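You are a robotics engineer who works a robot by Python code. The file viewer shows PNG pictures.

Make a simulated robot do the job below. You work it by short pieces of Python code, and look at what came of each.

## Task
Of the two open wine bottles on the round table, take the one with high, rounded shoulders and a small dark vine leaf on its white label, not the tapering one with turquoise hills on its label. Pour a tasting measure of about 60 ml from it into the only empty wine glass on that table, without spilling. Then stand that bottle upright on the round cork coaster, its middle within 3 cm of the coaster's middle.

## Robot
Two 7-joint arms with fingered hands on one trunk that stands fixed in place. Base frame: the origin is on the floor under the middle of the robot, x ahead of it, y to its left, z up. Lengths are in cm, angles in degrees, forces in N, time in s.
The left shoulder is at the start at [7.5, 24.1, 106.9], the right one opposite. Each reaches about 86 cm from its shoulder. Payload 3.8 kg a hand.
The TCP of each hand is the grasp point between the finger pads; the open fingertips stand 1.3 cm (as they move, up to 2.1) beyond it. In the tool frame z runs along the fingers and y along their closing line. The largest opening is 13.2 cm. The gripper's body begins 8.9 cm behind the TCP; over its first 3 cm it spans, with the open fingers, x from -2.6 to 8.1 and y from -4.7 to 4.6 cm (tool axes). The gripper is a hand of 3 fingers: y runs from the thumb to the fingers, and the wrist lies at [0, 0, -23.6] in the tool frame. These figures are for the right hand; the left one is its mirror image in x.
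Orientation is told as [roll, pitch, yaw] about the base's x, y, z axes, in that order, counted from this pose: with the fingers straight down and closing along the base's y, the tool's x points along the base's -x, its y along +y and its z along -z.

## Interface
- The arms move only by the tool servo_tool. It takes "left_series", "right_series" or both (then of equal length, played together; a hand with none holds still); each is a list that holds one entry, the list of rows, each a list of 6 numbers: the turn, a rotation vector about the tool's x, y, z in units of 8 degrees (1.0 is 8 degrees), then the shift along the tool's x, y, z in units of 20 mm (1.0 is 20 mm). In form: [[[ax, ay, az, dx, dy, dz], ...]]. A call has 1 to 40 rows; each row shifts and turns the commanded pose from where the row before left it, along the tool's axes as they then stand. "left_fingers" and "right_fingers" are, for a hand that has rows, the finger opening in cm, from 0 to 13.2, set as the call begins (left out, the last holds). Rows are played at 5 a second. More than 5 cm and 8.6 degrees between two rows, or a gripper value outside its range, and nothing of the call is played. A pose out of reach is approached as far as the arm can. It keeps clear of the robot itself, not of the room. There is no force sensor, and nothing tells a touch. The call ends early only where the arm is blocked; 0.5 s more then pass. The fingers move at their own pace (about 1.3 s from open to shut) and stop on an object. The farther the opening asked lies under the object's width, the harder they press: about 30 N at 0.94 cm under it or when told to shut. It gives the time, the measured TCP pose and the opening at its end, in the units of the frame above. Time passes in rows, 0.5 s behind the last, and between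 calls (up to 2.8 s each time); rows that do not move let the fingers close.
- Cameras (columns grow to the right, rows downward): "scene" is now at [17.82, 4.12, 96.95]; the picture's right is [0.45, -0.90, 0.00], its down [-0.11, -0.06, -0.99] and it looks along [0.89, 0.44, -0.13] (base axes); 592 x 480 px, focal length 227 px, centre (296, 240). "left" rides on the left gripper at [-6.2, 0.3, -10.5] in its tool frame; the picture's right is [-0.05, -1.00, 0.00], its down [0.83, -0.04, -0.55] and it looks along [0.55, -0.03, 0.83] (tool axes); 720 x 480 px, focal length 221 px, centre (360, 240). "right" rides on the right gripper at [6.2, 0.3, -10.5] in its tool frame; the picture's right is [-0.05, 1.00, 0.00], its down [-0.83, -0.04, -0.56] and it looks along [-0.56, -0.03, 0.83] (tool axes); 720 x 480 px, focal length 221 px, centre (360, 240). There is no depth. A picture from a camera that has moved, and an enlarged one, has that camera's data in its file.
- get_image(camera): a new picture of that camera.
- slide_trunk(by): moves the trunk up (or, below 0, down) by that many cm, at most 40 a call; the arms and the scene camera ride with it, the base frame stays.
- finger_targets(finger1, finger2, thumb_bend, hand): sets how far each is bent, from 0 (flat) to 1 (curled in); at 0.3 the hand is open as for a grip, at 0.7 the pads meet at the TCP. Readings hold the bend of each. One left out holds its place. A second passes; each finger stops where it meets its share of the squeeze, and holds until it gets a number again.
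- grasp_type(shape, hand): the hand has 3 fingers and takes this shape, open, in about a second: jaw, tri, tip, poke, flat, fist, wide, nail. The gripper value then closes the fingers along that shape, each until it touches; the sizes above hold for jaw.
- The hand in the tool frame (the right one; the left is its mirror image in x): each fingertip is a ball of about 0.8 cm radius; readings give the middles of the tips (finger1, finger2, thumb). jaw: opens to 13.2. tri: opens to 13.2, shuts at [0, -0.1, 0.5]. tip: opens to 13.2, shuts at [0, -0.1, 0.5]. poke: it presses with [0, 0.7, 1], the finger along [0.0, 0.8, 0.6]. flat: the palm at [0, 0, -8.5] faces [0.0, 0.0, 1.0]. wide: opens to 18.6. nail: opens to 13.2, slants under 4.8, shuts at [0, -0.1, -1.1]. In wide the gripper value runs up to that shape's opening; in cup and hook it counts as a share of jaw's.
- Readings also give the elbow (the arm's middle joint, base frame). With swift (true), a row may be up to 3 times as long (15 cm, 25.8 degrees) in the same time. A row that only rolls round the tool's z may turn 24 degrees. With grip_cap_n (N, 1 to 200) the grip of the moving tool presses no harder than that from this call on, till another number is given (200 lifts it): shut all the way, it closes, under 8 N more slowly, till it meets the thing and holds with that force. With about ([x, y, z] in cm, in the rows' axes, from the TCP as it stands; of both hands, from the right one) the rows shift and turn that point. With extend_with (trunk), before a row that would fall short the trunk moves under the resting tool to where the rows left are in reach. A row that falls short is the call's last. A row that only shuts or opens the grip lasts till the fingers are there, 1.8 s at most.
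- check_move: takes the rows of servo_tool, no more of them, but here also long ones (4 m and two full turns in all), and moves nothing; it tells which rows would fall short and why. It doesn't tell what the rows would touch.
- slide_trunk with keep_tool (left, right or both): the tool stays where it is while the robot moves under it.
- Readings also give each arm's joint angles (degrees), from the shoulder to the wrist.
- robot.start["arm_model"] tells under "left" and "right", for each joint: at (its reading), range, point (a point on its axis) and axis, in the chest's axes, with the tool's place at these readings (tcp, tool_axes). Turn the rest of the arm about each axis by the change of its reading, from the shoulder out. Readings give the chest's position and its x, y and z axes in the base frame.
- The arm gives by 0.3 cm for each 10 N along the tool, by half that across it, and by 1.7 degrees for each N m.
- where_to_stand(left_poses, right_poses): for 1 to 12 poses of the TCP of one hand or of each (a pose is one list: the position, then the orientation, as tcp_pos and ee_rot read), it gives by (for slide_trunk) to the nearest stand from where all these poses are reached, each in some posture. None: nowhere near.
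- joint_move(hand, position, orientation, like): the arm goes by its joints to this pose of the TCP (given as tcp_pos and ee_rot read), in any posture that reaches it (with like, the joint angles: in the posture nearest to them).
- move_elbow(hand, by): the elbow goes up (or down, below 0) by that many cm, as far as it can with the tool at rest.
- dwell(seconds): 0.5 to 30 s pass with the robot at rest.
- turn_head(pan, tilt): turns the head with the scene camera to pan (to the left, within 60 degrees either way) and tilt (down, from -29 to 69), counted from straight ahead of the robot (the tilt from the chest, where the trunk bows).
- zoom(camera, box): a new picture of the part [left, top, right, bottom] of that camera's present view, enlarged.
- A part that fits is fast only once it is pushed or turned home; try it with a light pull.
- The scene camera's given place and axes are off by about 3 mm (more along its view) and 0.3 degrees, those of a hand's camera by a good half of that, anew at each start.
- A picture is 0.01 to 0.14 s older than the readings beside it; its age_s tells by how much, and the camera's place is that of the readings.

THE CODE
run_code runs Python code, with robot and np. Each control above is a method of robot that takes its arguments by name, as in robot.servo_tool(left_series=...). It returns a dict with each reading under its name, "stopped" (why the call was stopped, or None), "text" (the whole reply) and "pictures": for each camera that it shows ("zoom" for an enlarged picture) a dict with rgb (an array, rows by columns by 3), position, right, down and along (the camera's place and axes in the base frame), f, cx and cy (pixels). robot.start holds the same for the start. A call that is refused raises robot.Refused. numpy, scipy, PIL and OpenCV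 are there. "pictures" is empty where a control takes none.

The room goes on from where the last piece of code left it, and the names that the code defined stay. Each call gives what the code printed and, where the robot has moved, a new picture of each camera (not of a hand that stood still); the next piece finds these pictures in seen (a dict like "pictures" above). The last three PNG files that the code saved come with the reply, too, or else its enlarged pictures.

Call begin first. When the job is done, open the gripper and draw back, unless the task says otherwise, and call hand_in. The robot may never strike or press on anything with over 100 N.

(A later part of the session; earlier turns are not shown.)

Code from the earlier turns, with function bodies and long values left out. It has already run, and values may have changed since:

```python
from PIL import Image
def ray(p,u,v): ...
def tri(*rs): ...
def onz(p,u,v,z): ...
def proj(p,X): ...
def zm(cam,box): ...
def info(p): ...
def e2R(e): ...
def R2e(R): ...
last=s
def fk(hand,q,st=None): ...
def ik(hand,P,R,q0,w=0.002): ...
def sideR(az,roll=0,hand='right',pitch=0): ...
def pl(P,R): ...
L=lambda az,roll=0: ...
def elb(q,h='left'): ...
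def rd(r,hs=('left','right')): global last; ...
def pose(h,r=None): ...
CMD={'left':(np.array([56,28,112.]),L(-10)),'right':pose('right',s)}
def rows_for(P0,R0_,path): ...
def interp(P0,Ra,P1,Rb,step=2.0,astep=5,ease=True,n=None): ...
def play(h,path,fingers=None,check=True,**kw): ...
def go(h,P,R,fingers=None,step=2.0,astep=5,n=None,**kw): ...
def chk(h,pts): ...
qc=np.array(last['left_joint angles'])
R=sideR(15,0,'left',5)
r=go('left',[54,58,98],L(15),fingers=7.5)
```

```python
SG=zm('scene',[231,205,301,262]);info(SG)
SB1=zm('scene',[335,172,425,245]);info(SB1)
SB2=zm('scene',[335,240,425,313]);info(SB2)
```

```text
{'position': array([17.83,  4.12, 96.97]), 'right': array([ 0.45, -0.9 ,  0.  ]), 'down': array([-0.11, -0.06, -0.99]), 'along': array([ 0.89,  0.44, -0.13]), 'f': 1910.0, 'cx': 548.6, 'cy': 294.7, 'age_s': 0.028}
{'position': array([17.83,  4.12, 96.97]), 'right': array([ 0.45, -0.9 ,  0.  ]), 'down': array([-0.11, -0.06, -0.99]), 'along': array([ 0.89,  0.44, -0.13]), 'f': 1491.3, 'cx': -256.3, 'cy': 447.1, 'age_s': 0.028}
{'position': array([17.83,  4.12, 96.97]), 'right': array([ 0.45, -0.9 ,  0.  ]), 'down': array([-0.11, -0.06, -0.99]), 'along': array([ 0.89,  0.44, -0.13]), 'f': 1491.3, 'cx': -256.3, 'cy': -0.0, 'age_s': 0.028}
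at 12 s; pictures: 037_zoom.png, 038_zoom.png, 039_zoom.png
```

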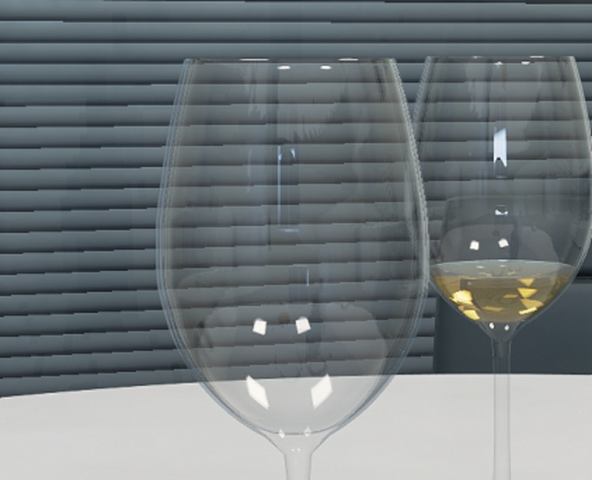

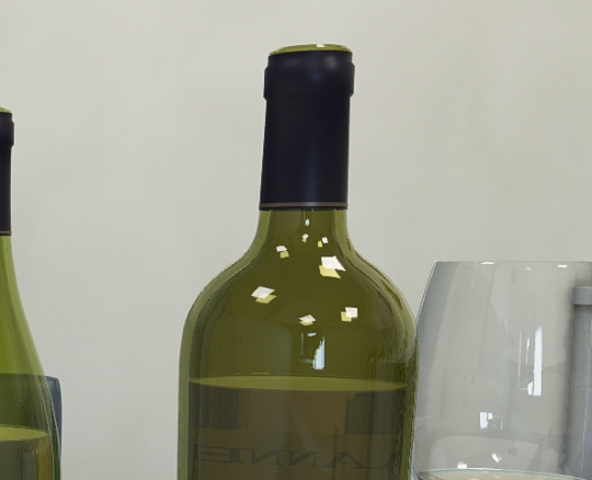

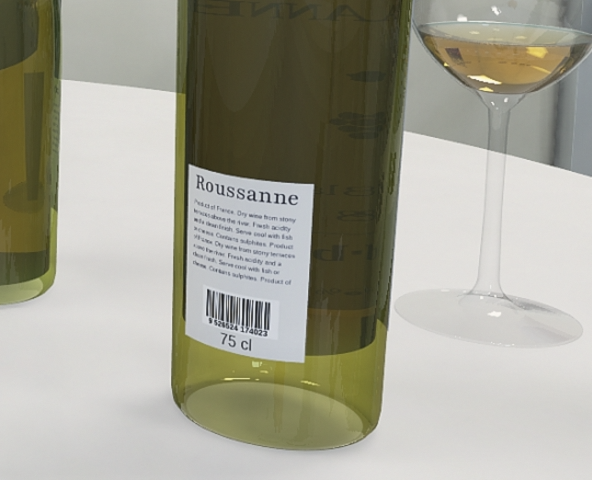

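```python
G=np.array([70.5,40.05]);A=np.array([76.35,10.85])
def prof(p,u,v,c):
    o,d=ray(p,u,v);n=np.r_[c-o[:2],0];n/=np.linalg.norm(n)
    X=o+d*((np.r_[c,0]-o)@n)/(d@n)
    return np.array([(X[:2]-c)@np.array([n[1],-n[0]]),X[2]])
for uv in [(184,59),(395,59),(156,240),(429,240),(165,310),(422,310),(195,375),(393,375),(240,420),(351,420),(295,434)]:
    print(uv,prof(SG,*uv,G))
print('bottle')
for uv in [(311,47),(269,52),(353,52),(264,90),(354,90),(259,208),(347,208),(252,243),(352,243),(225,270),(378,270),(190,310),(409,310),(180,360),(417,360),(190,383),(406,388),(177,470),(412,470)]:
    print(uv,prof(SB1,*uv,A))
for uv in [(176,100),(404,100),(172,390),(381,410),(186,318),(376,330)]:
    print(uv,prof(SB2,*uv,A))
im=Image.fromarray(SG['rgb']).crop((140,260,450,480)).resize((1240,880),Image.LANCZOS);im.save('g.png')
```

```text
(184, 59) [-3.18 96.79]
(395, 59) [ 3.68 96.78]
(156, 240) [-4.23 90.87]
(429, 240) [ 4.76 90.75]
(165, 310) [-4.   88.55]
(422, 310) [ 4.51 88.39]
(195, 375) [-3.07 86.35]
(393, 375) [ 3.51 86.19]
(240, 420) [-1.62 84.79]
(351, 420) [ 2.08 84.69]
(295, 434) [ 0.2  84.26]
bottle
(311, 47) [  0.49 104.55]
(269, 52) [ -0.94 104.44]
(353, 52) [  1.91 104.31]
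(264, 90) [ -1.05 103.09]
(354, 90) [  2.01 102.97]
(259, 208) [-1.05 98.82]
(347, 208) [ 1.97 98.79]
(252, 243) [-1.24 97.54]
(352, 243) [ 2.2  97.53]
(225, 270) [-2.16 96.55]
(378, 270) [ 3.12 96.56]
(190, 310) [-3.36 95.04]
(409, 310) [ 4.22 95.13]
(180, 360) [-3.66 93.15]
(417, 360) [ 4.58 93.34]
(190, 383) [-3.26 92.28]
(406, 388) [ 4.26 92.31]
(177, 470) [-3.62 88.93]
(412, 470) [ 4.62 89.32]
(176, 100) [-3.55 85.93]
(404, 100) [ 4.49 86.46]
(172, 390) [-3.3 74.3]
(381, 410) [ 4.3  74.54]
(186, 318) [-2.87 77.29]
(376, 330) [ 3.98 77.64]
at 12 s; pictures: g.png
```

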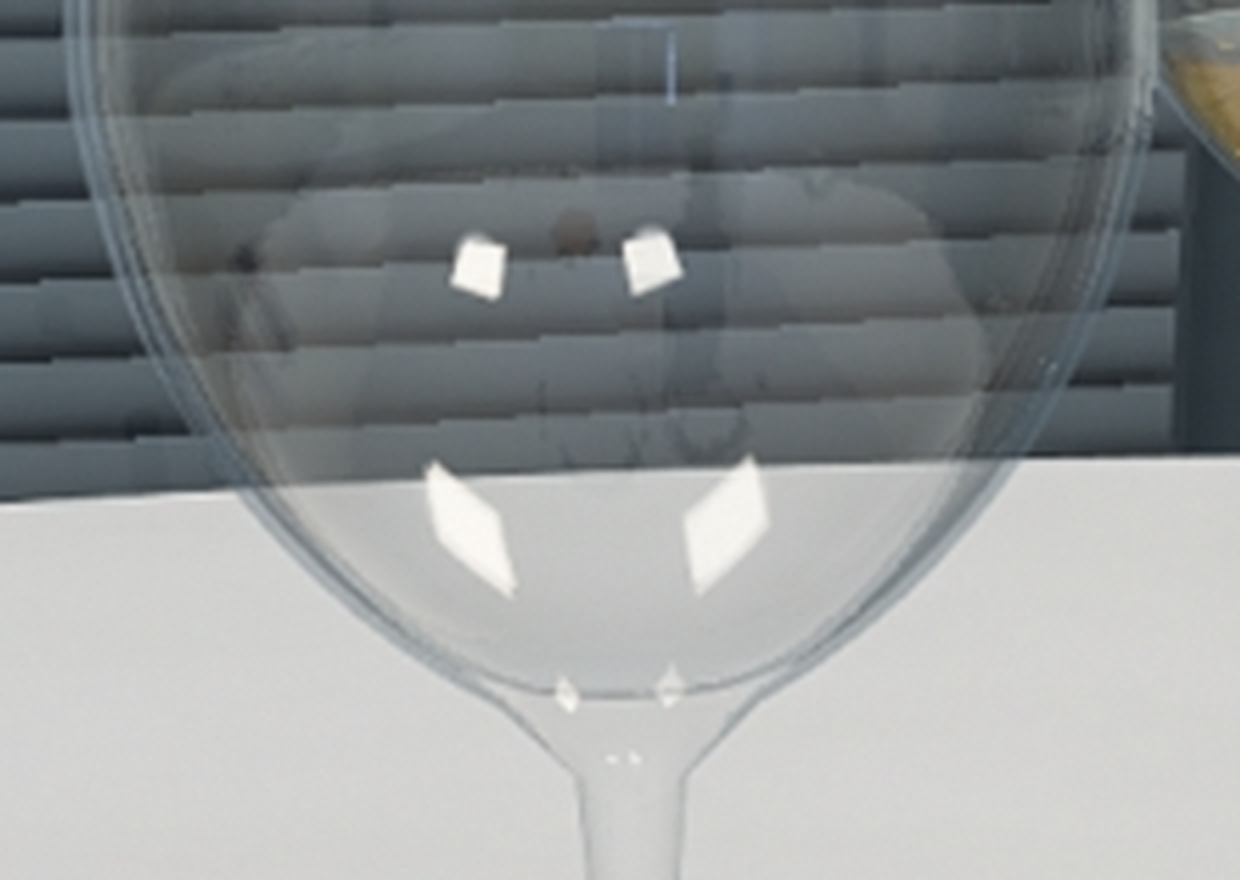

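```python
Lp=[(620,695),(530,688),(470,662),(400,620),(330,560),(265,480),(200,390),(150,280),(115,170),(95,50)]
Rp=[(620,695),(710,688),(775,660),(850,610),(920,545),(990,465),(1050,365),(1100,250),(1130,120),(1142,20)]
Lq=np.array([prof(SG,140+u/4,260+v/4,G) for u,v in Lp]);Rq=np.array([prof(SG,140+u/4,260+v/4,G) for u,v in Rp])
zb=Lq[0,1];zs=np.linspace(zb,89.8,200)
rr=(np.interp(zs,Rq[:,1],Rq[:,0])-np.interp(zs,Lq[:,1],Lq[:,0]))/2
Vg=np.cumsum(np.pi*rr**2)*(zs[1]-zs[0])
for V in (10,20,30,40,50,55,60,65,70,80,100): print(V,'z %.2f depth %.2f r %.2f'%(np.interp(V,Vg,zs),np.interp(V,Vg,zs)-zb,np.interp(V,Vg,rr)))
# bottle
bh=np.array([77.4,86,89,92.3,93.3,95.1,96.0,96.55,97.5,98.8,104.3]);br=np.array([3.43,3.68,3.75,3.76,3.74,3.42,2.8,2.25,1.35,1.1,1.0])
hh=np.arange(77.4,104.3,0.05)+0.025;rb=np.interp(hh,bh,br)
V0=(np.pi*rb**2*0.05)[hh<92.3].sum();print('V0',V0)
def seg(r,y): # area of circle below y
    y=np.clip(y,-r,r);return r*r*(np.arcsin(y/r)+np.pi/2)+y*np.sqrt(r*r-y*y)
def held(t,head=0):
    t=np.radians(t);lev=104.3*np.cos(t)-1.0*np.sin(t)+head
    return (seg(rb,(lev-hh*np.cos(t))/np.sin(t))*0.05).sum()
def com(t):
    t=np.radians(t);lev=104.3*np.cos(t)-1.0*np.sin(t);a=seg(rb,(lev-hh*np.cos(t))/np.sin(t));return (a*hh).sum()/a.sum()
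for t in range(66,88,1): print(t,round(V0-held(t)),round(V0-held(t,0.3)),round(com(t)-73.9,1))
```

```text
10 z 85.37 depth 1.10 r 2.33
20 z 85.85 depth 1.58 r 2.76
30 z 86.22 depth 1.96 r 3.05
40 z 86.54 depth 2.27 r 3.26
50 z 86.82 depth 2.56 r 3.44
55 z 86.96 depth 2.69 r 3.52
60 z 87.08 depth 2.81 r 3.58
65 z 87.20 depth 2.94 r 3.63
70 z 87.32 depth 3.06 r 3.68
80 z 87.55 depth 3.28 r 3.78
100 z 87.97 depth 3.71 r 3.95
V0 617.8470205995113
66 -182 -185 13.4
67 -180 -185 13.4
68 -178 -184 13.4
69 -175 -182 13.3
70 -170 -179 13.3
71 -165 -175 13.2
72 -158 -170 13.2
73 -150 -164 13.1
74 -140 -157 13.0
75 -129 -148 12.9
76 -116 -137 12.8
77 -100 -123 12.7
78 -81 -108 12.6
79 -59 -89 12.5
80 -33 -67 12.4
81 -2 -39 12.4
82 34 -7 12.4
83 72 30 12.4
84 112 69 12.4
85 154 109 12.4
86 196 151 12.5
87 239 193 12.6
at 12 s; pictures: none, as the robot has not moved
```

```python
p75=seen['left'] if 'left' in seen else None
r=go('left',[54,58,98],L(15),fingers=4.5,n=3)
print(r['left_fingertips'],r['left_bend'])
def toolpt(u,v,x):
    a=np.array([0.555,-0.03,0.831]);ri=np.array([-0.051,-0.9987,0.001]);d=np.array([0.831,-0.043,-0.555])
    D=a+ri*(u-360)/220.6+d*(v-240)/220.6;o=np.array([-6.2,0.3,-10.5]);return o+D*(x-o[0])/D[0]
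print('open',toolpt(529,277,-1.15),toolpt(512,233,-1.0),toolpt(492,228,0))
print('7.3',toolpt(538,279,-1.15),toolpt(466,231,-1.0),toolpt(440,227,0))
```

```text
t 13.3 stopped None chest [4.0, 0.11, 107.87]
left [53.97, 58.04, 97.93] [7.5, -89.7, 7.5] w 4.39 q [72.3, 119.3, -87.5, 117.0, 135.7, 51.0, 63.9] elb [9.83, 54.27, 118.59]
err [-0.03  0.04 -0.07] [-0.    0.3   0.04]
[[-1.18, 2.99, 0.5], [1.19, 3.01, 0.56], [-0.03, -3.06, 0.39]] [0.57, 0.57, 0.57]
open [-1.15 -5.88 -4.81] [-1.   -7.25 -1.55] [ 0.   -7.79  0.65]
7.3 [-1.15 -6.15 -4.89] [-1.   -5.02 -1.56] [ 0.   -4.66  0.49]
at 13 s; pictures: scene, left
```

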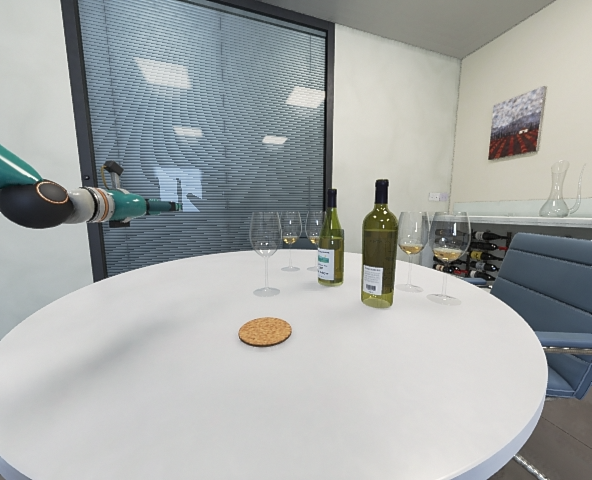

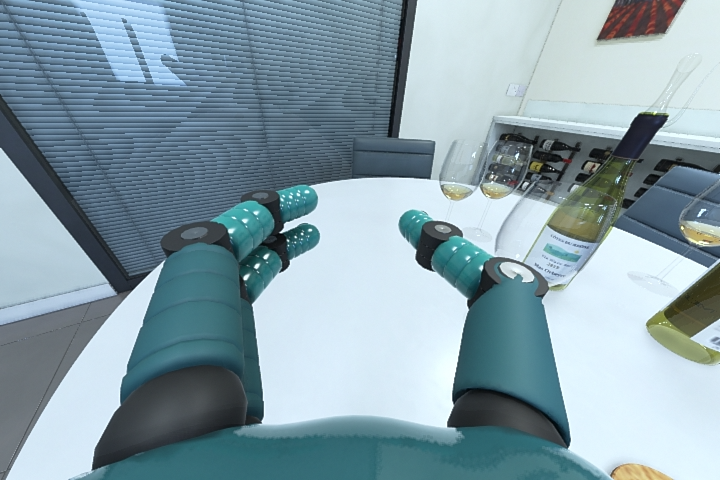

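```python
zd=lambda az:np.array([np.cos(np.radians(az)),np.sin(np.radians(az)),0])
pre=np.r_[A,86.0]-11*zd(-10)
chk('left',[([55,36,92],L(0)),([58,17,87],L(-10)),(pre,L(-10)),(np.r_[A,86.0]+3.9*zd(-10),L(-10))])
r=go('left',[55,36,92],L(0),fingers=13.2,step=3)
r=go('left',[58,17,87],L(-10),step=3)
r=go('left',pre,L(-10))
```

```text
every row is in reach
left fingertips at the last pose, as now bent (base frame): [[81.2, 13.0, 87.2], [81.2, 13.0, 84.8], [80.1, 7.1, 86.0]]
t 16.0 stopped None chest [4.0, 0.11, 107.87]
left [55.09, 35.9, 92.01] [-72.9, -89.9, 72.8] w 13.18 q [69.8, 99.6, -83.1, 132.7, 137.3, 66.2, 40.8] elb [17.29, 54.53, 110.82]
err [ 0.09 -0.1   0.01] [ 0.1   0.03 -0.1 ]
t 18.4 stopped None chest [3.98, -0.01, 107.9]
left [58.02, 16.88, 86.9] [167.5, -89.8, -177.3] w 13.18 q [77.1, 68.0, -86.4, 125.4, 140.3, 74.5, 23.4] elb [29.02, 47.46, 99.87]
err [ 0.02 -0.12 -0.1 ] [-0.2  -0.2   0.04]
t 20.3 stopped None chest [3.95, 0.06, 107.81]
left [65.56, 12.83, 86.05] [178.7, -89.7, 171.4] w 13.18 q [82.3, 57.4, -84.3, 108.9, 145.2, 67.7, 23.8] elb [32.81, 42.25, 98.2]
err [0.04 0.07 0.05] [-0.1  -0.3   0.01]
at 20 s; pictures: scene, left
```

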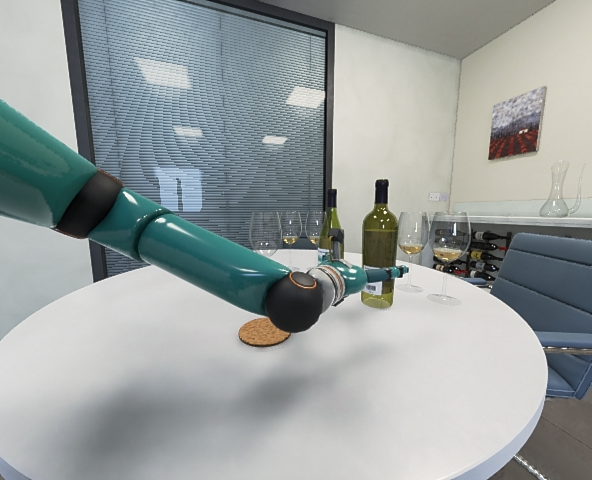

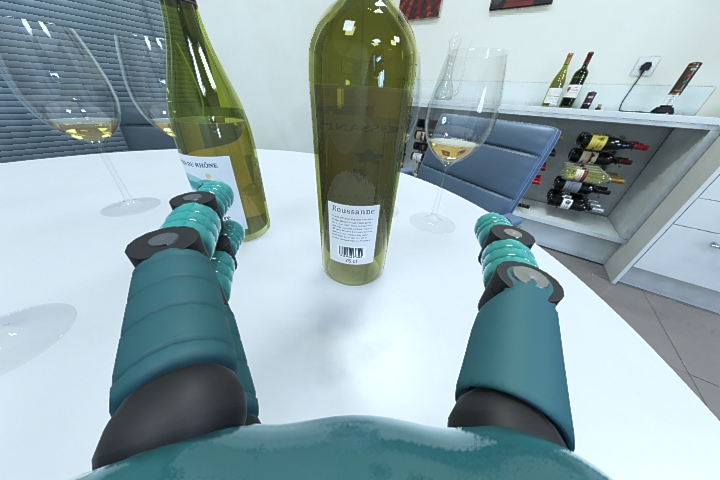

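```python
from PIL import ImageDraw
def circ(c,z,r,n=72):
    t=np.linspace(0,2*np.pi,n);return np.c_[c[0]+r*np.cos(t),c[1]+r*np.sin(t),np.full(n,z)]
def overlay(p,curves,name,scale=1):
    im=Image.fromarray(p['rgb']);im=im.resize((im.width*scale,im.height*scale),Image.LANCZOS);d=ImageDraw.Draw(im)
    for c in curves:
        uv=proj(p,c)*scale;d.line([tuple(x) for x in uv],fill=(255,0,0),width=1)
    im.save(name)
PL=zm('left',[270,60,450,300])
overlay(PL,[circ(A,73.9,3.6),circ(A,74.4,3.8),circ(A,86,4.02),circ(A,92.3,4.12),circ(A,80,3.92)],'o.png',2)
def tang(p,uvl,uvr,R):
    a=[]
    for uv in (uvl,uvr):
        o,d=ray(p,*uv);a.append(np.arctan2(d[1],d[0]))
    h=abs(a[0]-a[1])/2;m=(a[0]+a[1])/2;D=R/np.sin(h)
    return o[:2]+D*np.array([np.cos(m),np.sin(m)]),D
```

```text
at 20 s; pictures: o.png
```

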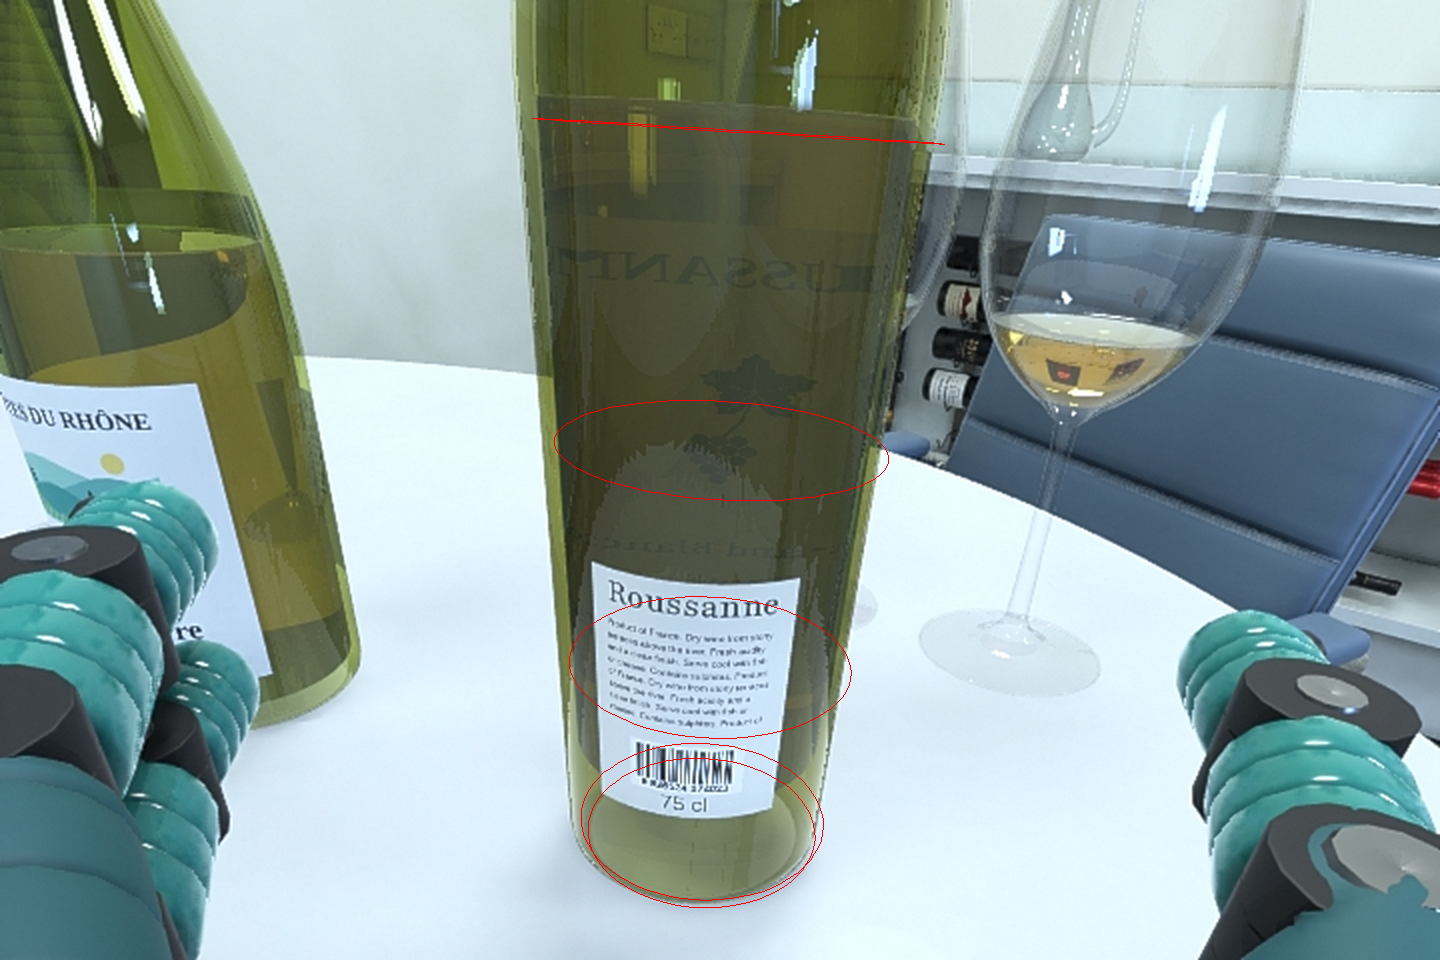

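```python
print(tang(PL,(541/2,450/2),(877/2,460/2),4.02))
A=np.array([76.4,11.12])
r=go('left',np.r_[A,86.0]+1.5*zd(-10),L(-10),step=1.5)
PL=robot.get_image(camera='left')['pictures']['left']
overlay(PL,[circ(A,74.4,3.8),circ(A,86,4.02),circ(A,92.3,4.12),circ(A,89,4.08)],'o.png',2)
RZ=zm('right',[350,200,470,330])
```

```text
(array([76.32, 11.17]), np.float64(21.481038064058595))
t 23.2 stopped None chest [3.95, 0.06, 107.8]
left [77.96, 10.94, 86.05] [168.2, -89.7, -178.1] w 13.18 q [89.1, 45.3, -82.5, 78.3, 146.4, 49.8, 30.3] elb [37.09, 35.55, 97.58]
err [0.08 0.08 0.05] [-0.1  -0.29  0.06]
at 23 s; pictures: scene, left, o.png
```

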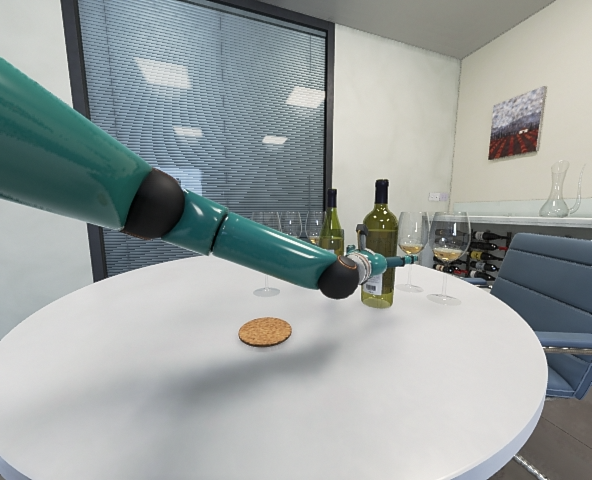

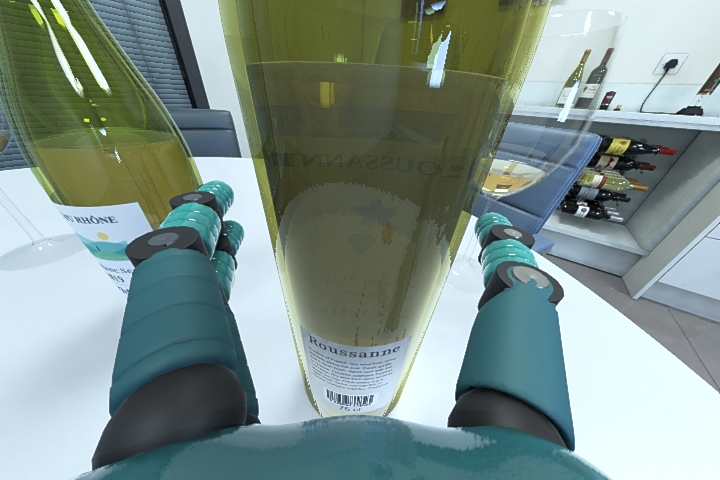

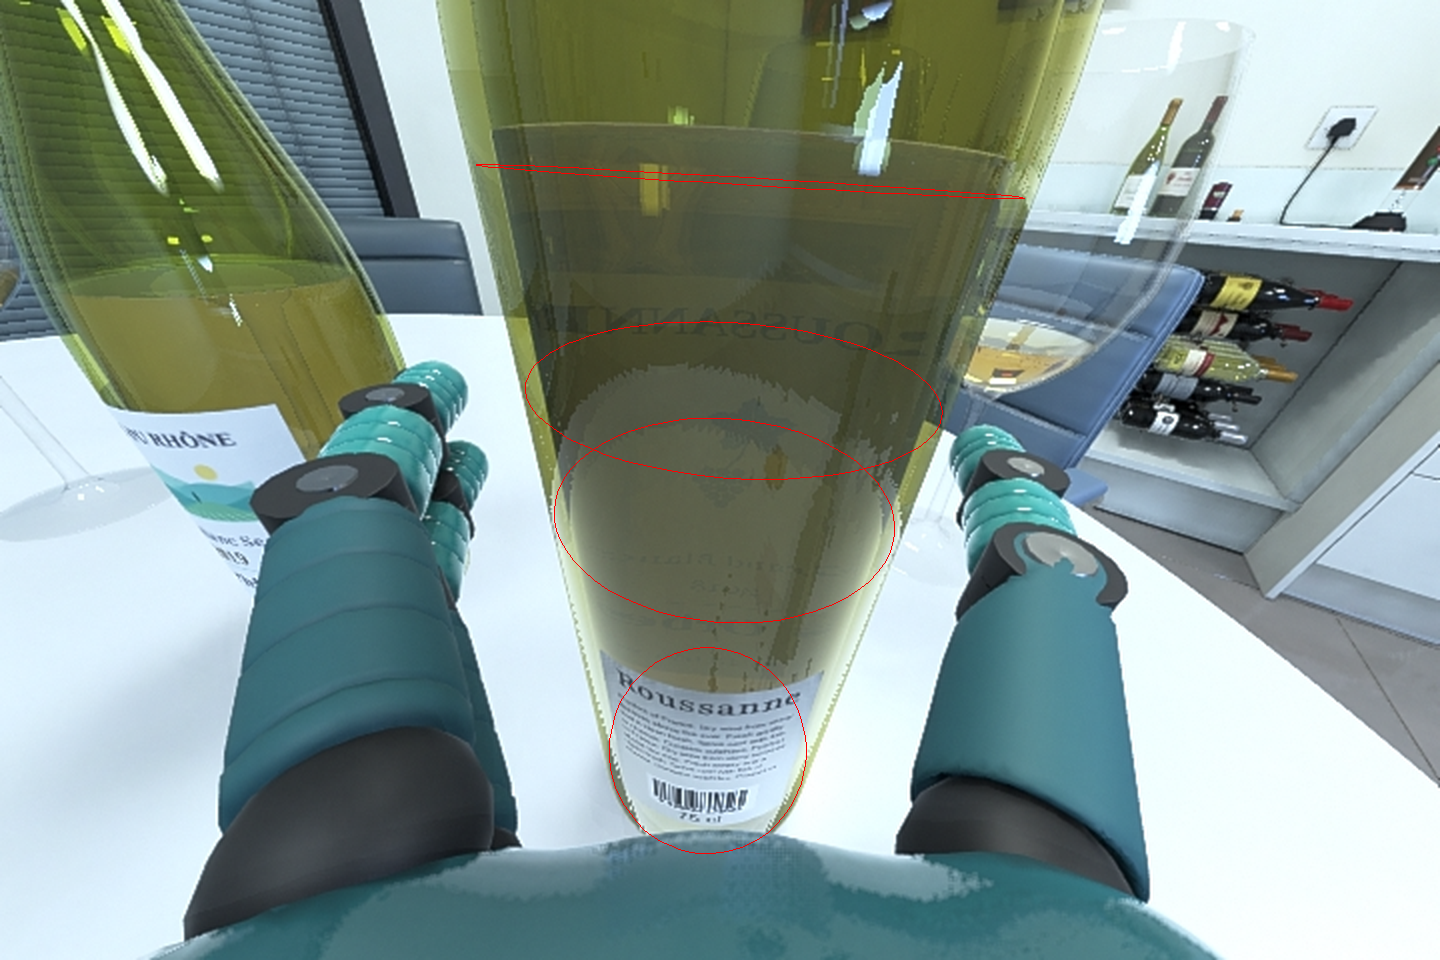

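```python
for Rr in (4.0,4.05,4.1,4.15): print(Rr,tang(PL,(551/2,510/2),(902/2,525/2),Rr))
A=np.array([76.28,11.13])
r=go('left',np.r_[A,86.0]+3.8*zd(-10),L(-10),step=0.7)
Z=[[0,0,0,0,0,0]]
r=robot.servo_tool(left_series=[Z*5],left_fingers=7.0);rd(r,('left',))
r=robot.servo_tool(left_series=[Z*10],left_fingers=0,grip_cap_n=7);rd(r,('left',));print(r['left_fingertips'],r['left_bend'])
```

```text
4.0 (array([76.28, 11.15]), np.float64(8.874682782488897))
4.05 (array([76.39, 11.12]), np.float64(8.985616317270008))
4.1 (array([76.5, 11.1]), np.float64(9.096549852051119))
4.15 (array([76.61, 11.07]), np.float64(9.207483386832232))
t 24.6 stopped None chest [3.95, 0.06, 107.8]
left [80.05, 10.35, 86.04] [176.8, -89.8, 173.3] w 13.18 q [90.0, 42.2, -81.7, 71.3, 145.5, 46.1, 31.7] elb [37.09, 33.83, 97.44]
err [ 0.03 -0.12  0.04] [-0.1  -0.2   0.01]
t 27.2 stopped None chest [3.95, 0.06, 107.8]
left [80.04, 10.35, 86.02] [174.5, -89.8, 175.5] w 6.86 q [90.0, 42.2, -81.7, 71.4, 145.5, 46.1, 31.7] elb [37.09, 33.83, 97.44]
t 30.6 stopped None chest [3.96, 0.06, 107.8]
left [80.09, 10.38, 86.02] [172.9, -89.8, 177.2] w 4.44 q [90.9, 42.3, -83.3, 71.3, 145.9, 46.5, 32.8] elb [37.49, 34.1, 97.97]
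[[-1.22, 2.19, 0.38], [1.19, 2.22, 0.5], [0.02, -3.66, 0.41]] [0.62, 0.62, 0.53]
at 31 s; pictures: scene, left
```

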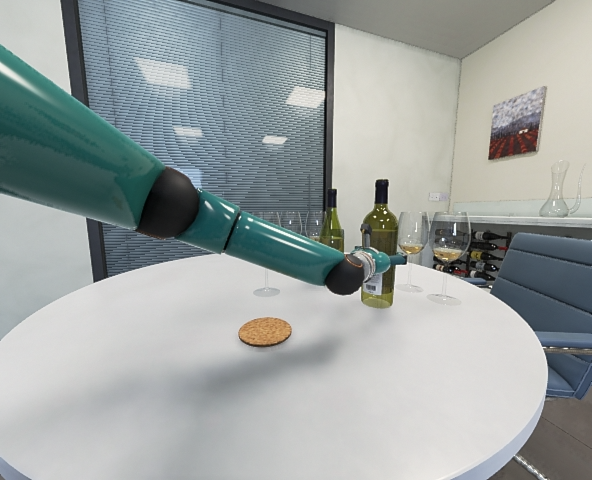

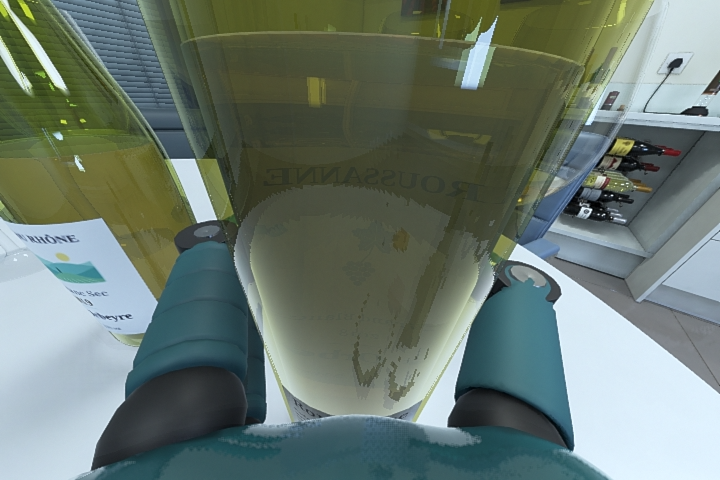

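```python
r=robot.servo_tool(left_series=[Z*6],left_fingers=0,grip_cap_n=200);rd(r,('left',));print(r['left_fingertips'],r['left_bend'])
PL=r['pictures']['left']
a=zm('right',[360,215,460,330]);b=zm('scene',[310,170,450,320])
print('mouth',proj(b,[76.3,11.1,104.3]))
```

```text
t 31.9 stopped None chest [3.97, 0.05, 107.8]
left [80.07, 10.42, 86.0] [172.0, -89.8, 178.3] w 4.16 q [90.9, 42.1, -83.3, 71.1, 146.0, 46.6, 32.7] elb [37.52, 33.88, 98.03]
[[-1.2, 1.88, 0.36], [1.1, 1.95, 0.26], [0.01, -3.18, 0.13]] [0.64, 0.64, 0.53]
Traceback (most recent call last):
  File "code23", line 3, in <module>
    PL=r['pictures']['left']
       ~~~~~~~~~~~~~^^^^^^^^
KeyError: 'left'
at 32 s; pictures: scene
```

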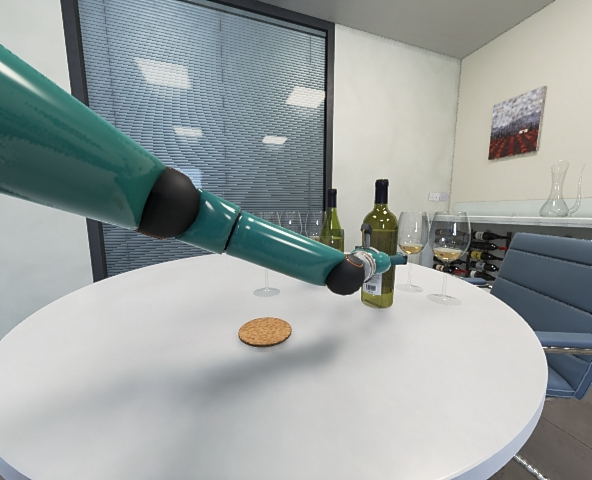

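```python
PLg=robot.get_image(camera='left')['pictures']['left'];Image.fromarray(PLg['rgb']).save('l.png')
a=zm('right',[360,215,460,330]);b=zm('scene',[310,170,450,320])
Image.fromarray(a['rgb']).save('a.png');Image.fromarray(b['rgb']).save('b.png')
print('mouth',proj(b,[76.3,11.1,104.3]),proj(a,[76.3,11.1,104.3]))
```

```text
mouth [292.26  33.11] [388.59 422.18]
at 32 s; pictures: l.png, a.png, b.png
```

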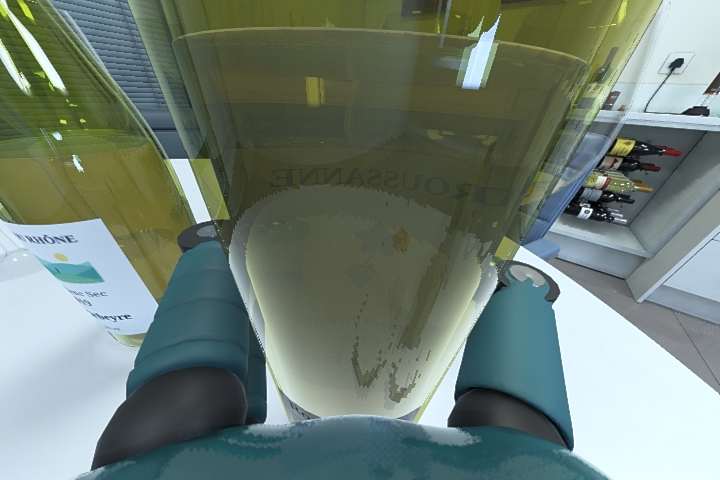

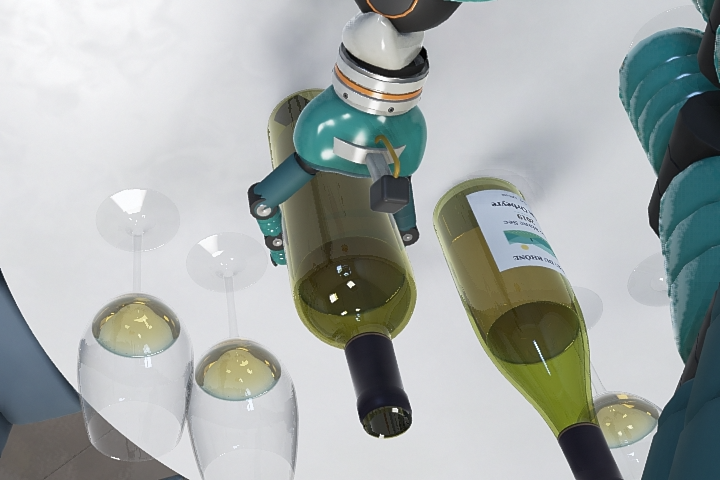

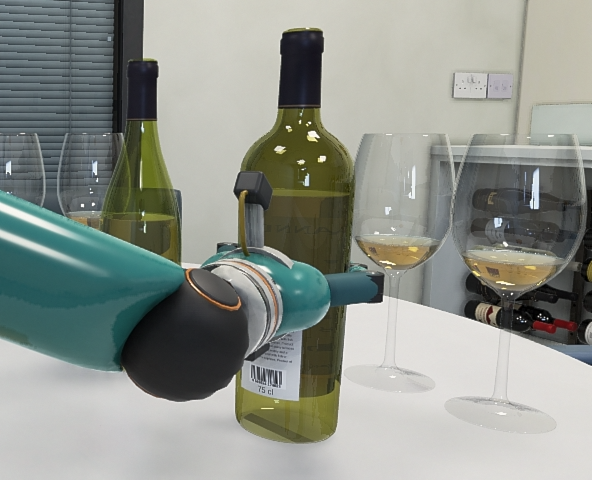

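```python
Pg,Rg=pose('left')
print('mouth',tri(ray(a,386,422),ray(b,303,31)),tang(PLg,(222,240),(511,255),4.03))
P0,R0c=CMD['left']
r=go('left',P0+[0,0,5],R0c,step=0.8)
print(r['left_fingertips'],r['left_bend'])
a=zm('right',[360,215,470,360]);b=zm('scene',[310,150,450,320])
```

```text
mouth (array([ 76.08,  10.61, 104.43]), [0.29, 0.29]) (array([75.98, 11.02]), np.float64(6.434792292243311))
t 34.7 stopped None chest [4.17, 0.06, 107.86]
left [80.18, 10.54, 91.04] [-166.4, -89.8, 156.5] w 4.16 q [94.3, 46.6, -81.5, 78.2, 153.3, 47.0, 25.7] elb [37.76, 35.32, 100.85]
err [0.16 0.07 0.04] [-0.1  -0.19 -0.05]
[[-1.2, 1.88, 0.36], [1.1, 1.95, 0.26], [0.01, -3.18, 0.13]] [0.64, 0.64, 0.53]
at 35 s; pictures: scene, left, 062_zoom.png, 063_zoom.png
```

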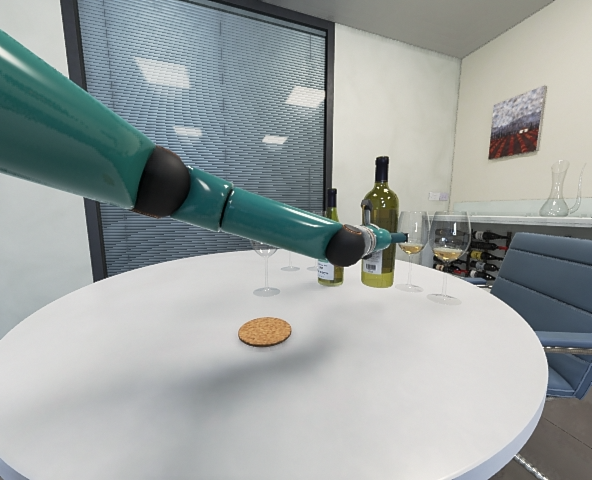

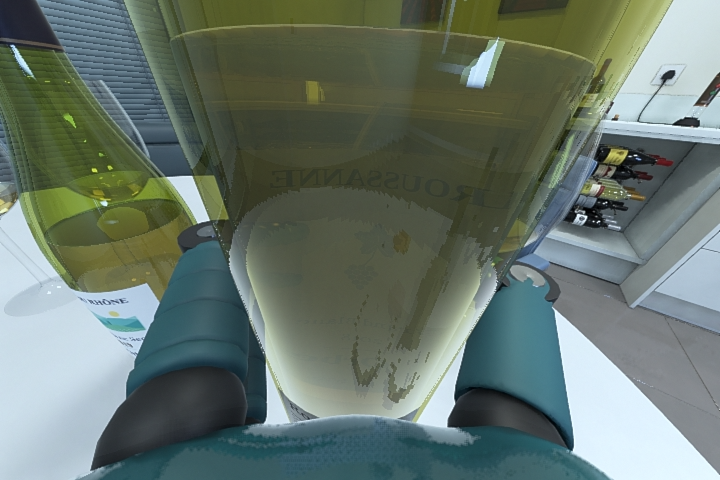

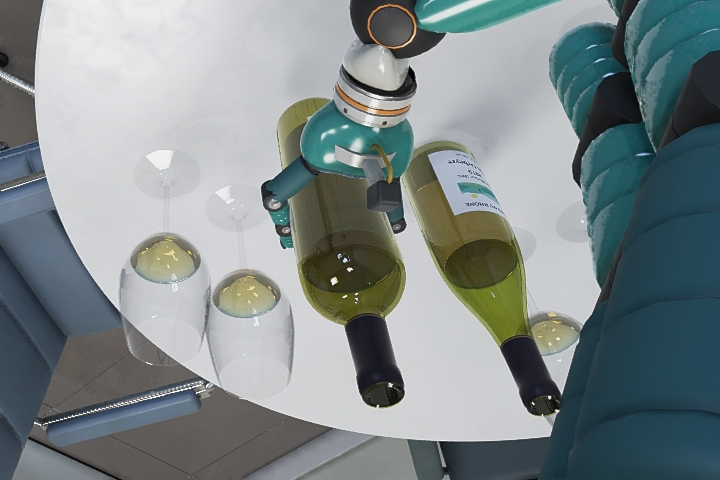

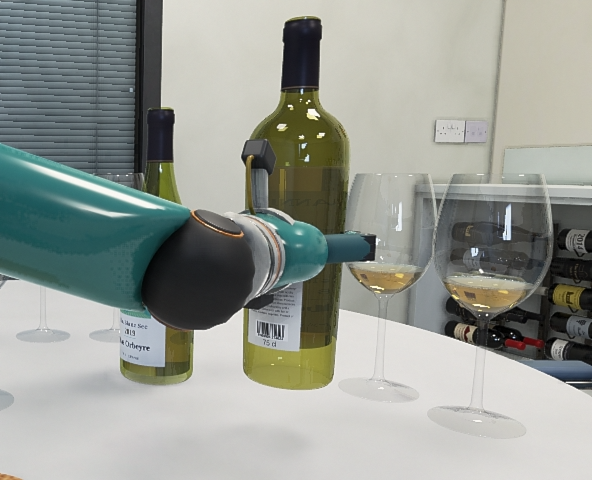

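```python
way=[([62,14,91],L(-10)),([57,30,92],L(5)),([56,48,93],L(18)),([60,61,94],L(25))]
chk('left',way+[([66.4,58.3,98],L(25,45)),([66.4,58.3,98],L(25,88))])
for P,R in way:
    r=go('left',P,R,step=1.6)
print(r['left_fingertips'],r['left_bend'])
```

```text
every row is in reach
left fingertips at the last pose, as now bent (base frame): [[67.2, 57.4, 99.9], [66.2, 59.6, 99.8], [66.7, 58.3, 94.8]]
t 38.7 stopped None chest [4.15, 0.06, 107.84]
left [61.97, 13.98, 91.06] [-172.7, -89.8, 162.8] w 4.16 q [85.2, 65.1, -84.1, 122.8, 150.2, 72.8, 19.4] elb [32.11, 45.21, 101.36]
err [-0.03 -0.02  0.06] [-0.1  -0.2  -0.03]
t 42.2 stopped None chest [4.16, 0.02, 107.56]
left [57.02, 30.09, 92.03] [64.6, -89.8, -60.0] w 4.16 q [78.1, 86.5, -84.1, 134.4, 149.1, 79.5, 26.4] elb [23.2, 52.21, 106.39]
err [0.02 0.09 0.03] [0.4  0.09 0.18]
t 45.9 stopped None chest [4.06, 0.07, 107.76]
left [56.06, 47.94, 92.83] [-11.7, -89.7, 29.5] w 4.15 q [72.5, 104.2, -84.9, 126.0, 148.7, 70.3, 43.2] elb [16.06, 55.05, 112.65]
err [ 0.06 -0.06 -0.17] [ 0.2   0.29 -0.06]
t 49.0 stopped None chest [4.06, 0.09, 107.76]
left [59.98, 60.96, 94.0] [-34.4, -89.9, 59.4] w 4.15 q [71.2, 104.7, -81.9, 104.3, 150.2, 55.4, 51.6] elb [15.72, 54.79, 113.03]
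err [-0.02 -0.04  0.  ] [ 0.    0.08 -0.06]
[[-1.18, 1.89, 0.23], [1.2, 1.87, 0.41], [0.03, -3.14, 0.09]] [0.65, 0.65, 0.53]
at 49 s; pictures: scene, left
```

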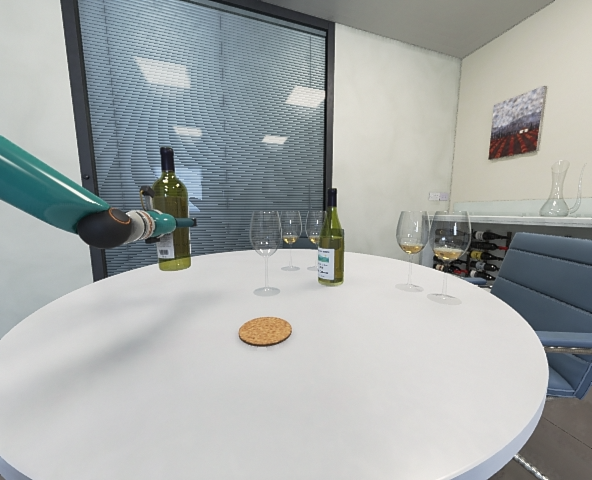

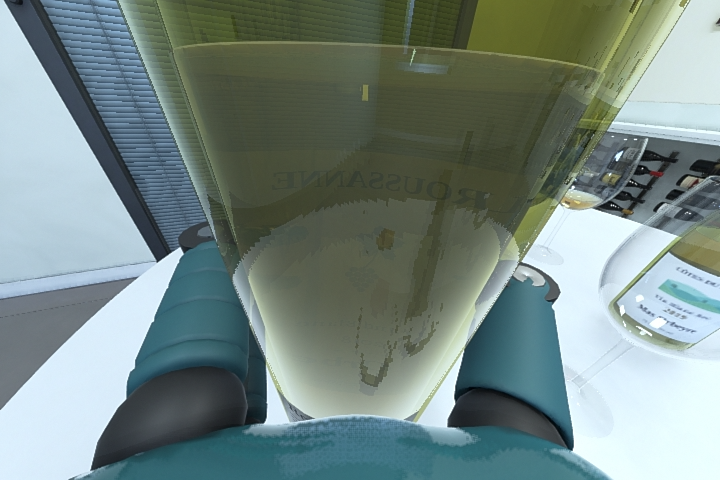

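```python
Rr=e2R([0,-10,50])
chk('right',[([50,10,124],Rr)])
q,e=ik('right',np.array([50,10,124.]),Rr,last['right_joint angles']);print(q,e)
for P,az in (([56,10,113],58),([54,8,112],55)):
  for q0 in ([110,30,-80,80,150,30,30],[110,30,-80,80,-30,-30,-150],[140,30,-80,80,-60,30,150]):
    q,e=ik('right',np.array(P,float),sideR(az),q0);print(P,q,round(e,2))
```

```text
every row is in reach
right fingertips at the last pose, as now bent (base frame): [[43.7, 14.0, 123.2], [45.2, 15.8, 123.6], [55.9, 5.3, 123.5]]
[161.84  16.58 -88.86  24.99 -53.34 109.93  90.31] 0.006384551321280473
[56, 10, 113] [129.44  61.77 -93.02 117.2  164.    25.57  33.41] 0.0
[56, 10, 113] [ 126.54   61.82  -89.35  117.19  -12.2   -24.97 -152.  ] 0.0
[56, 10, 113] [109.01  58.9  -67.05 116.95  13.54 -25.14 172.  ] 0.0
[54, 8, 112] [132.64  64.76 -98.12 124.8  164.    33.22  34.59] 0.0
[54, 8, 112] [ 125.45   65.11  -89.34  124.81   -9.47  -31.97 -155.54] 0.0
[54, 8, 112] [104.65  61.3  -63.72 124.49  11.88 -32.32 172.  ] 0.0
at 49 s; pictures: scene
```

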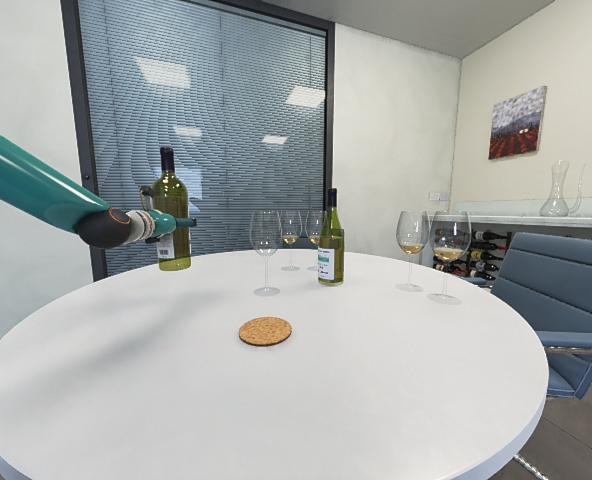

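```python
Rr=e2R([0,-22,62])
c=chk('right',[([56,12,117],Rr)])
if 'every row' in c['text']:
    r=go('right',[56,12,117],Rr,step=2.5,astep=6)
    rd(r,('left',))
```

```text
every row is in reach
right fingertips at the last pose, as now bent (base frame): [[49.1, 14.8, 116.0], [50.1, 16.7, 116.9], [62.8, 8.7, 116.6]]
t 53.2 stopped None chest [4.07, 0.08, 107.76]
right [56.15, 11.82, 116.84] [-0.2, -22.0, 62.0] w 13.18 q [148.5, 27.4, -78.0, 48.0, -63.6, 89.1, 86.4] elb [35.26, -17.76, 127.42]
err [ 0.15 -0.18 -0.16] [ 0.2 -0.   0. ]
t 53.2 stopped None chest [4.07, 0.08, 107.76]
left [59.99, 60.96, 93.99] [-22.2, -90.0, 47.0] w 4.1 q [71.2, 104.7, -81.9, 104.3, 150.2, 55.5, 51.6] elb [15.72, 54.79, 113.03]
at 53 s; pictures: scene, right, left
```

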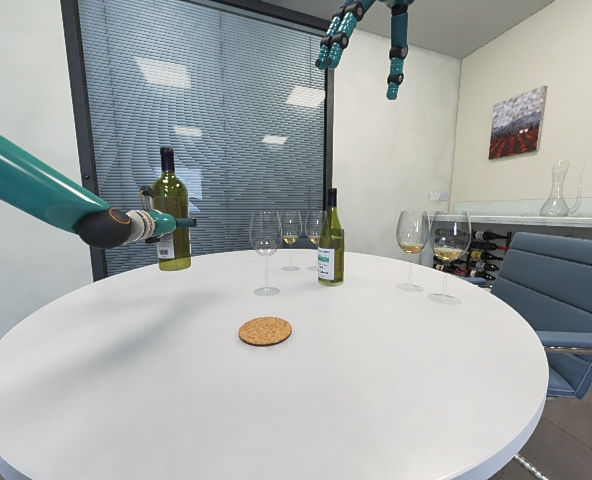

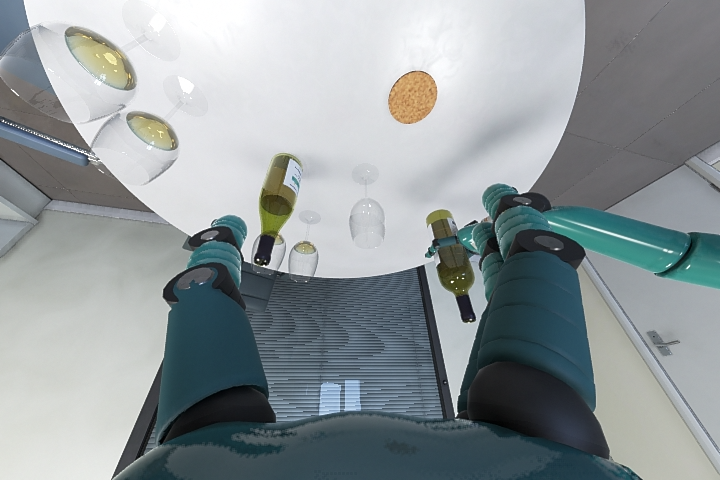

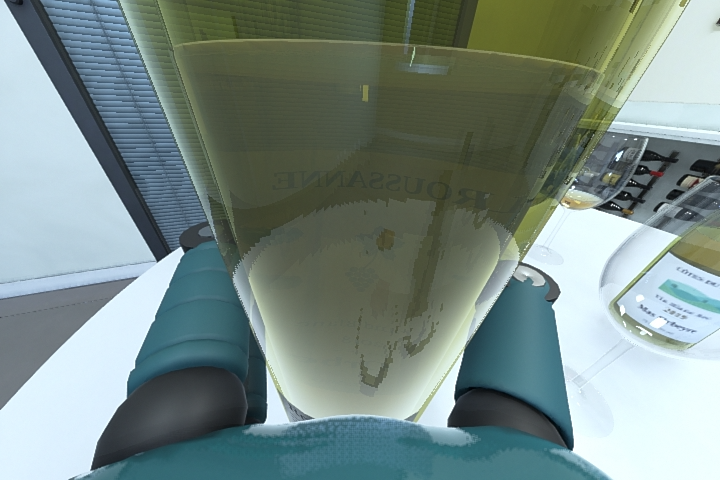

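```python
r=go('left',[61,63,96],L(25,30),astep=3)
r=go('left',[62,63,97],L(25,60),astep=2.5)
print(r['left_fingertips'],r['left_bend'])
robot.dwell(seconds=1.0)
a=zm('right',[335,155,485,295]);b=zm('scene',[130,165,300,300])
```

```text
t 56.7 stopped None chest [4.08, 0.1, 107.75]
left [60.93, 63.0, 95.98] [90.0, -60.0, -65.0] w 4.09 q [72.7, 105.9, -81.1, 100.6, 150.4, 50.1, 22.3] elb [15.28, 54.83, 113.52]
err [-0.07  0.   -0.02] [ 0. -0.  0.]
t 60.4 stopped None chest [4.06, 0.09, 107.76]
left [61.92, 63.16, 96.98] [89.7, -30.2, -64.9] w 4.04 q [74.3, 105.6, -80.3, 99.4, 152.4, 48.0, -9.8] elb [15.63, 54.85, 113.67]
err [-0.08  0.16 -0.02] [ 0.25  0.09 -0.2 ]
[[-1.14, 1.81, 0.28], [1.19, 1.74, 0.33], [0.07, -3.18, 0.1]] [0.65, 0.65, 0.52]
at 61 s; pictures: scene, left, 079_zoom.png, 080_zoom.png
```

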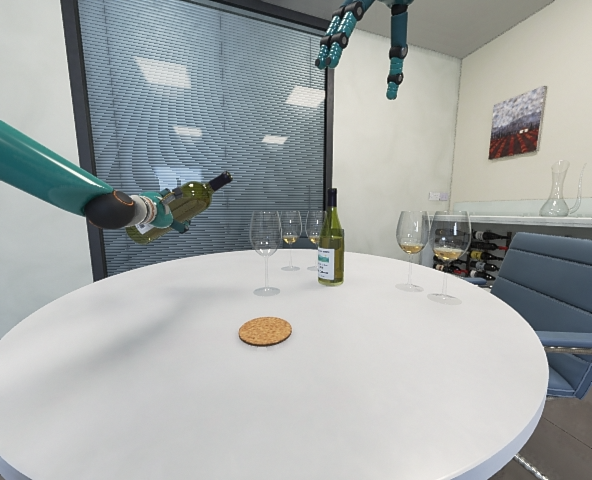

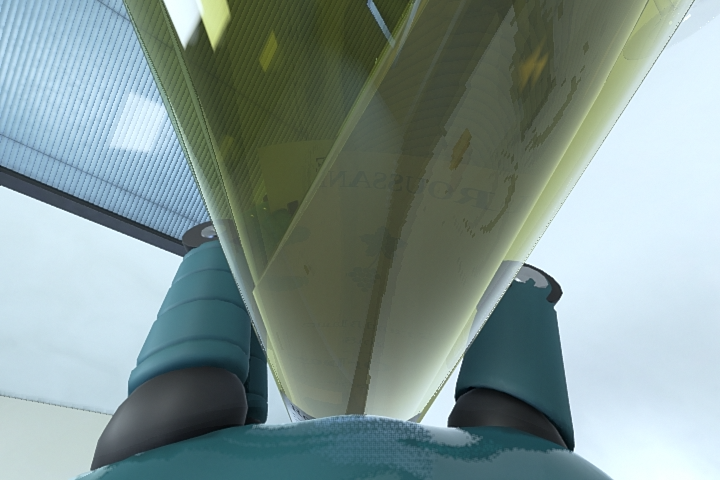

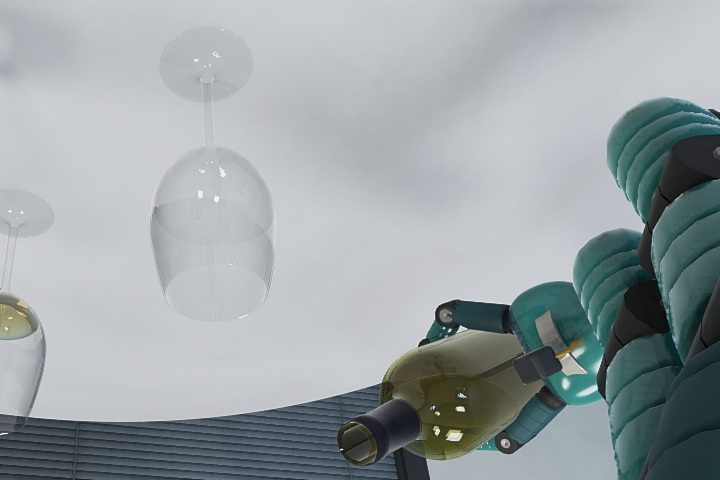

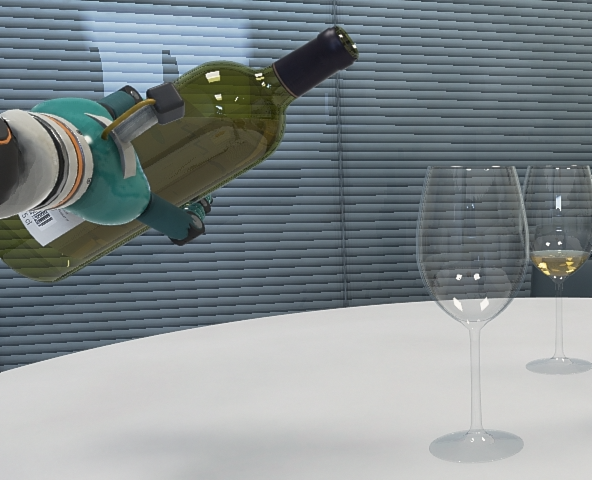

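```python
M,e=tri(ray(a,356,443),ray(b,346.5,43));print('mouth',M,e)
Gr,e=tri(ray(a,216.5,292),ray(b,472.5,166.5));print('rim',Gr,e)
print('stem base',tri(ray(a,207,79),ray(b,476.5,431)))
P,R=pose('left');Mt=R.T@(M-P);print('mouth in tool',Mt)
print('rim at z',onz(a,216.5,292,96.8),onz(a,165,292,96.8),onz(a,268,292,96.8))
PLt=seen['left']
def tangT(uvl,uvr,Rr):
    an=[];xs=[]
    for u,v in (uvl,uvr):
        D=toolpt(u,v,0)-np.array([-6.2,0.3,-10.5]) if v>100 else -(toolpt(u,v,0)-np.array([-6.2,0.3,-10.5]))
        an.append(np.arctan2(D[1],D[2]))
    h=abs(an[0]-an[1])/2;m=(an[0]+an[1])/2;Dd=Rr/np.sin(h)
    return 0.3+Dd*np.sin(m),-10.5+Dd*np.cos(m)
print(tangT((220,240),(534,250),4.03))
```

```text
mouth [ 64.45  46.63 105.92] [0.01, 0.01]
rim [69.91 39.33 96.83] [0.07, 0.07]
stem base (array([70.28, 39.8 , 75.3 ]), [0.24, 0.24])
mouth in tool [-18.36  -0.37  -4.72]
rim at z [69.92 39.46 96.8 ] [72.74 37.69 96.8 ] [67.09 41.24 96.8 ]
(np.float64(-0.2079288005046231), np.float64(-4.346070573229048))
at 61 s; pictures: none, as the robot has not moved
```

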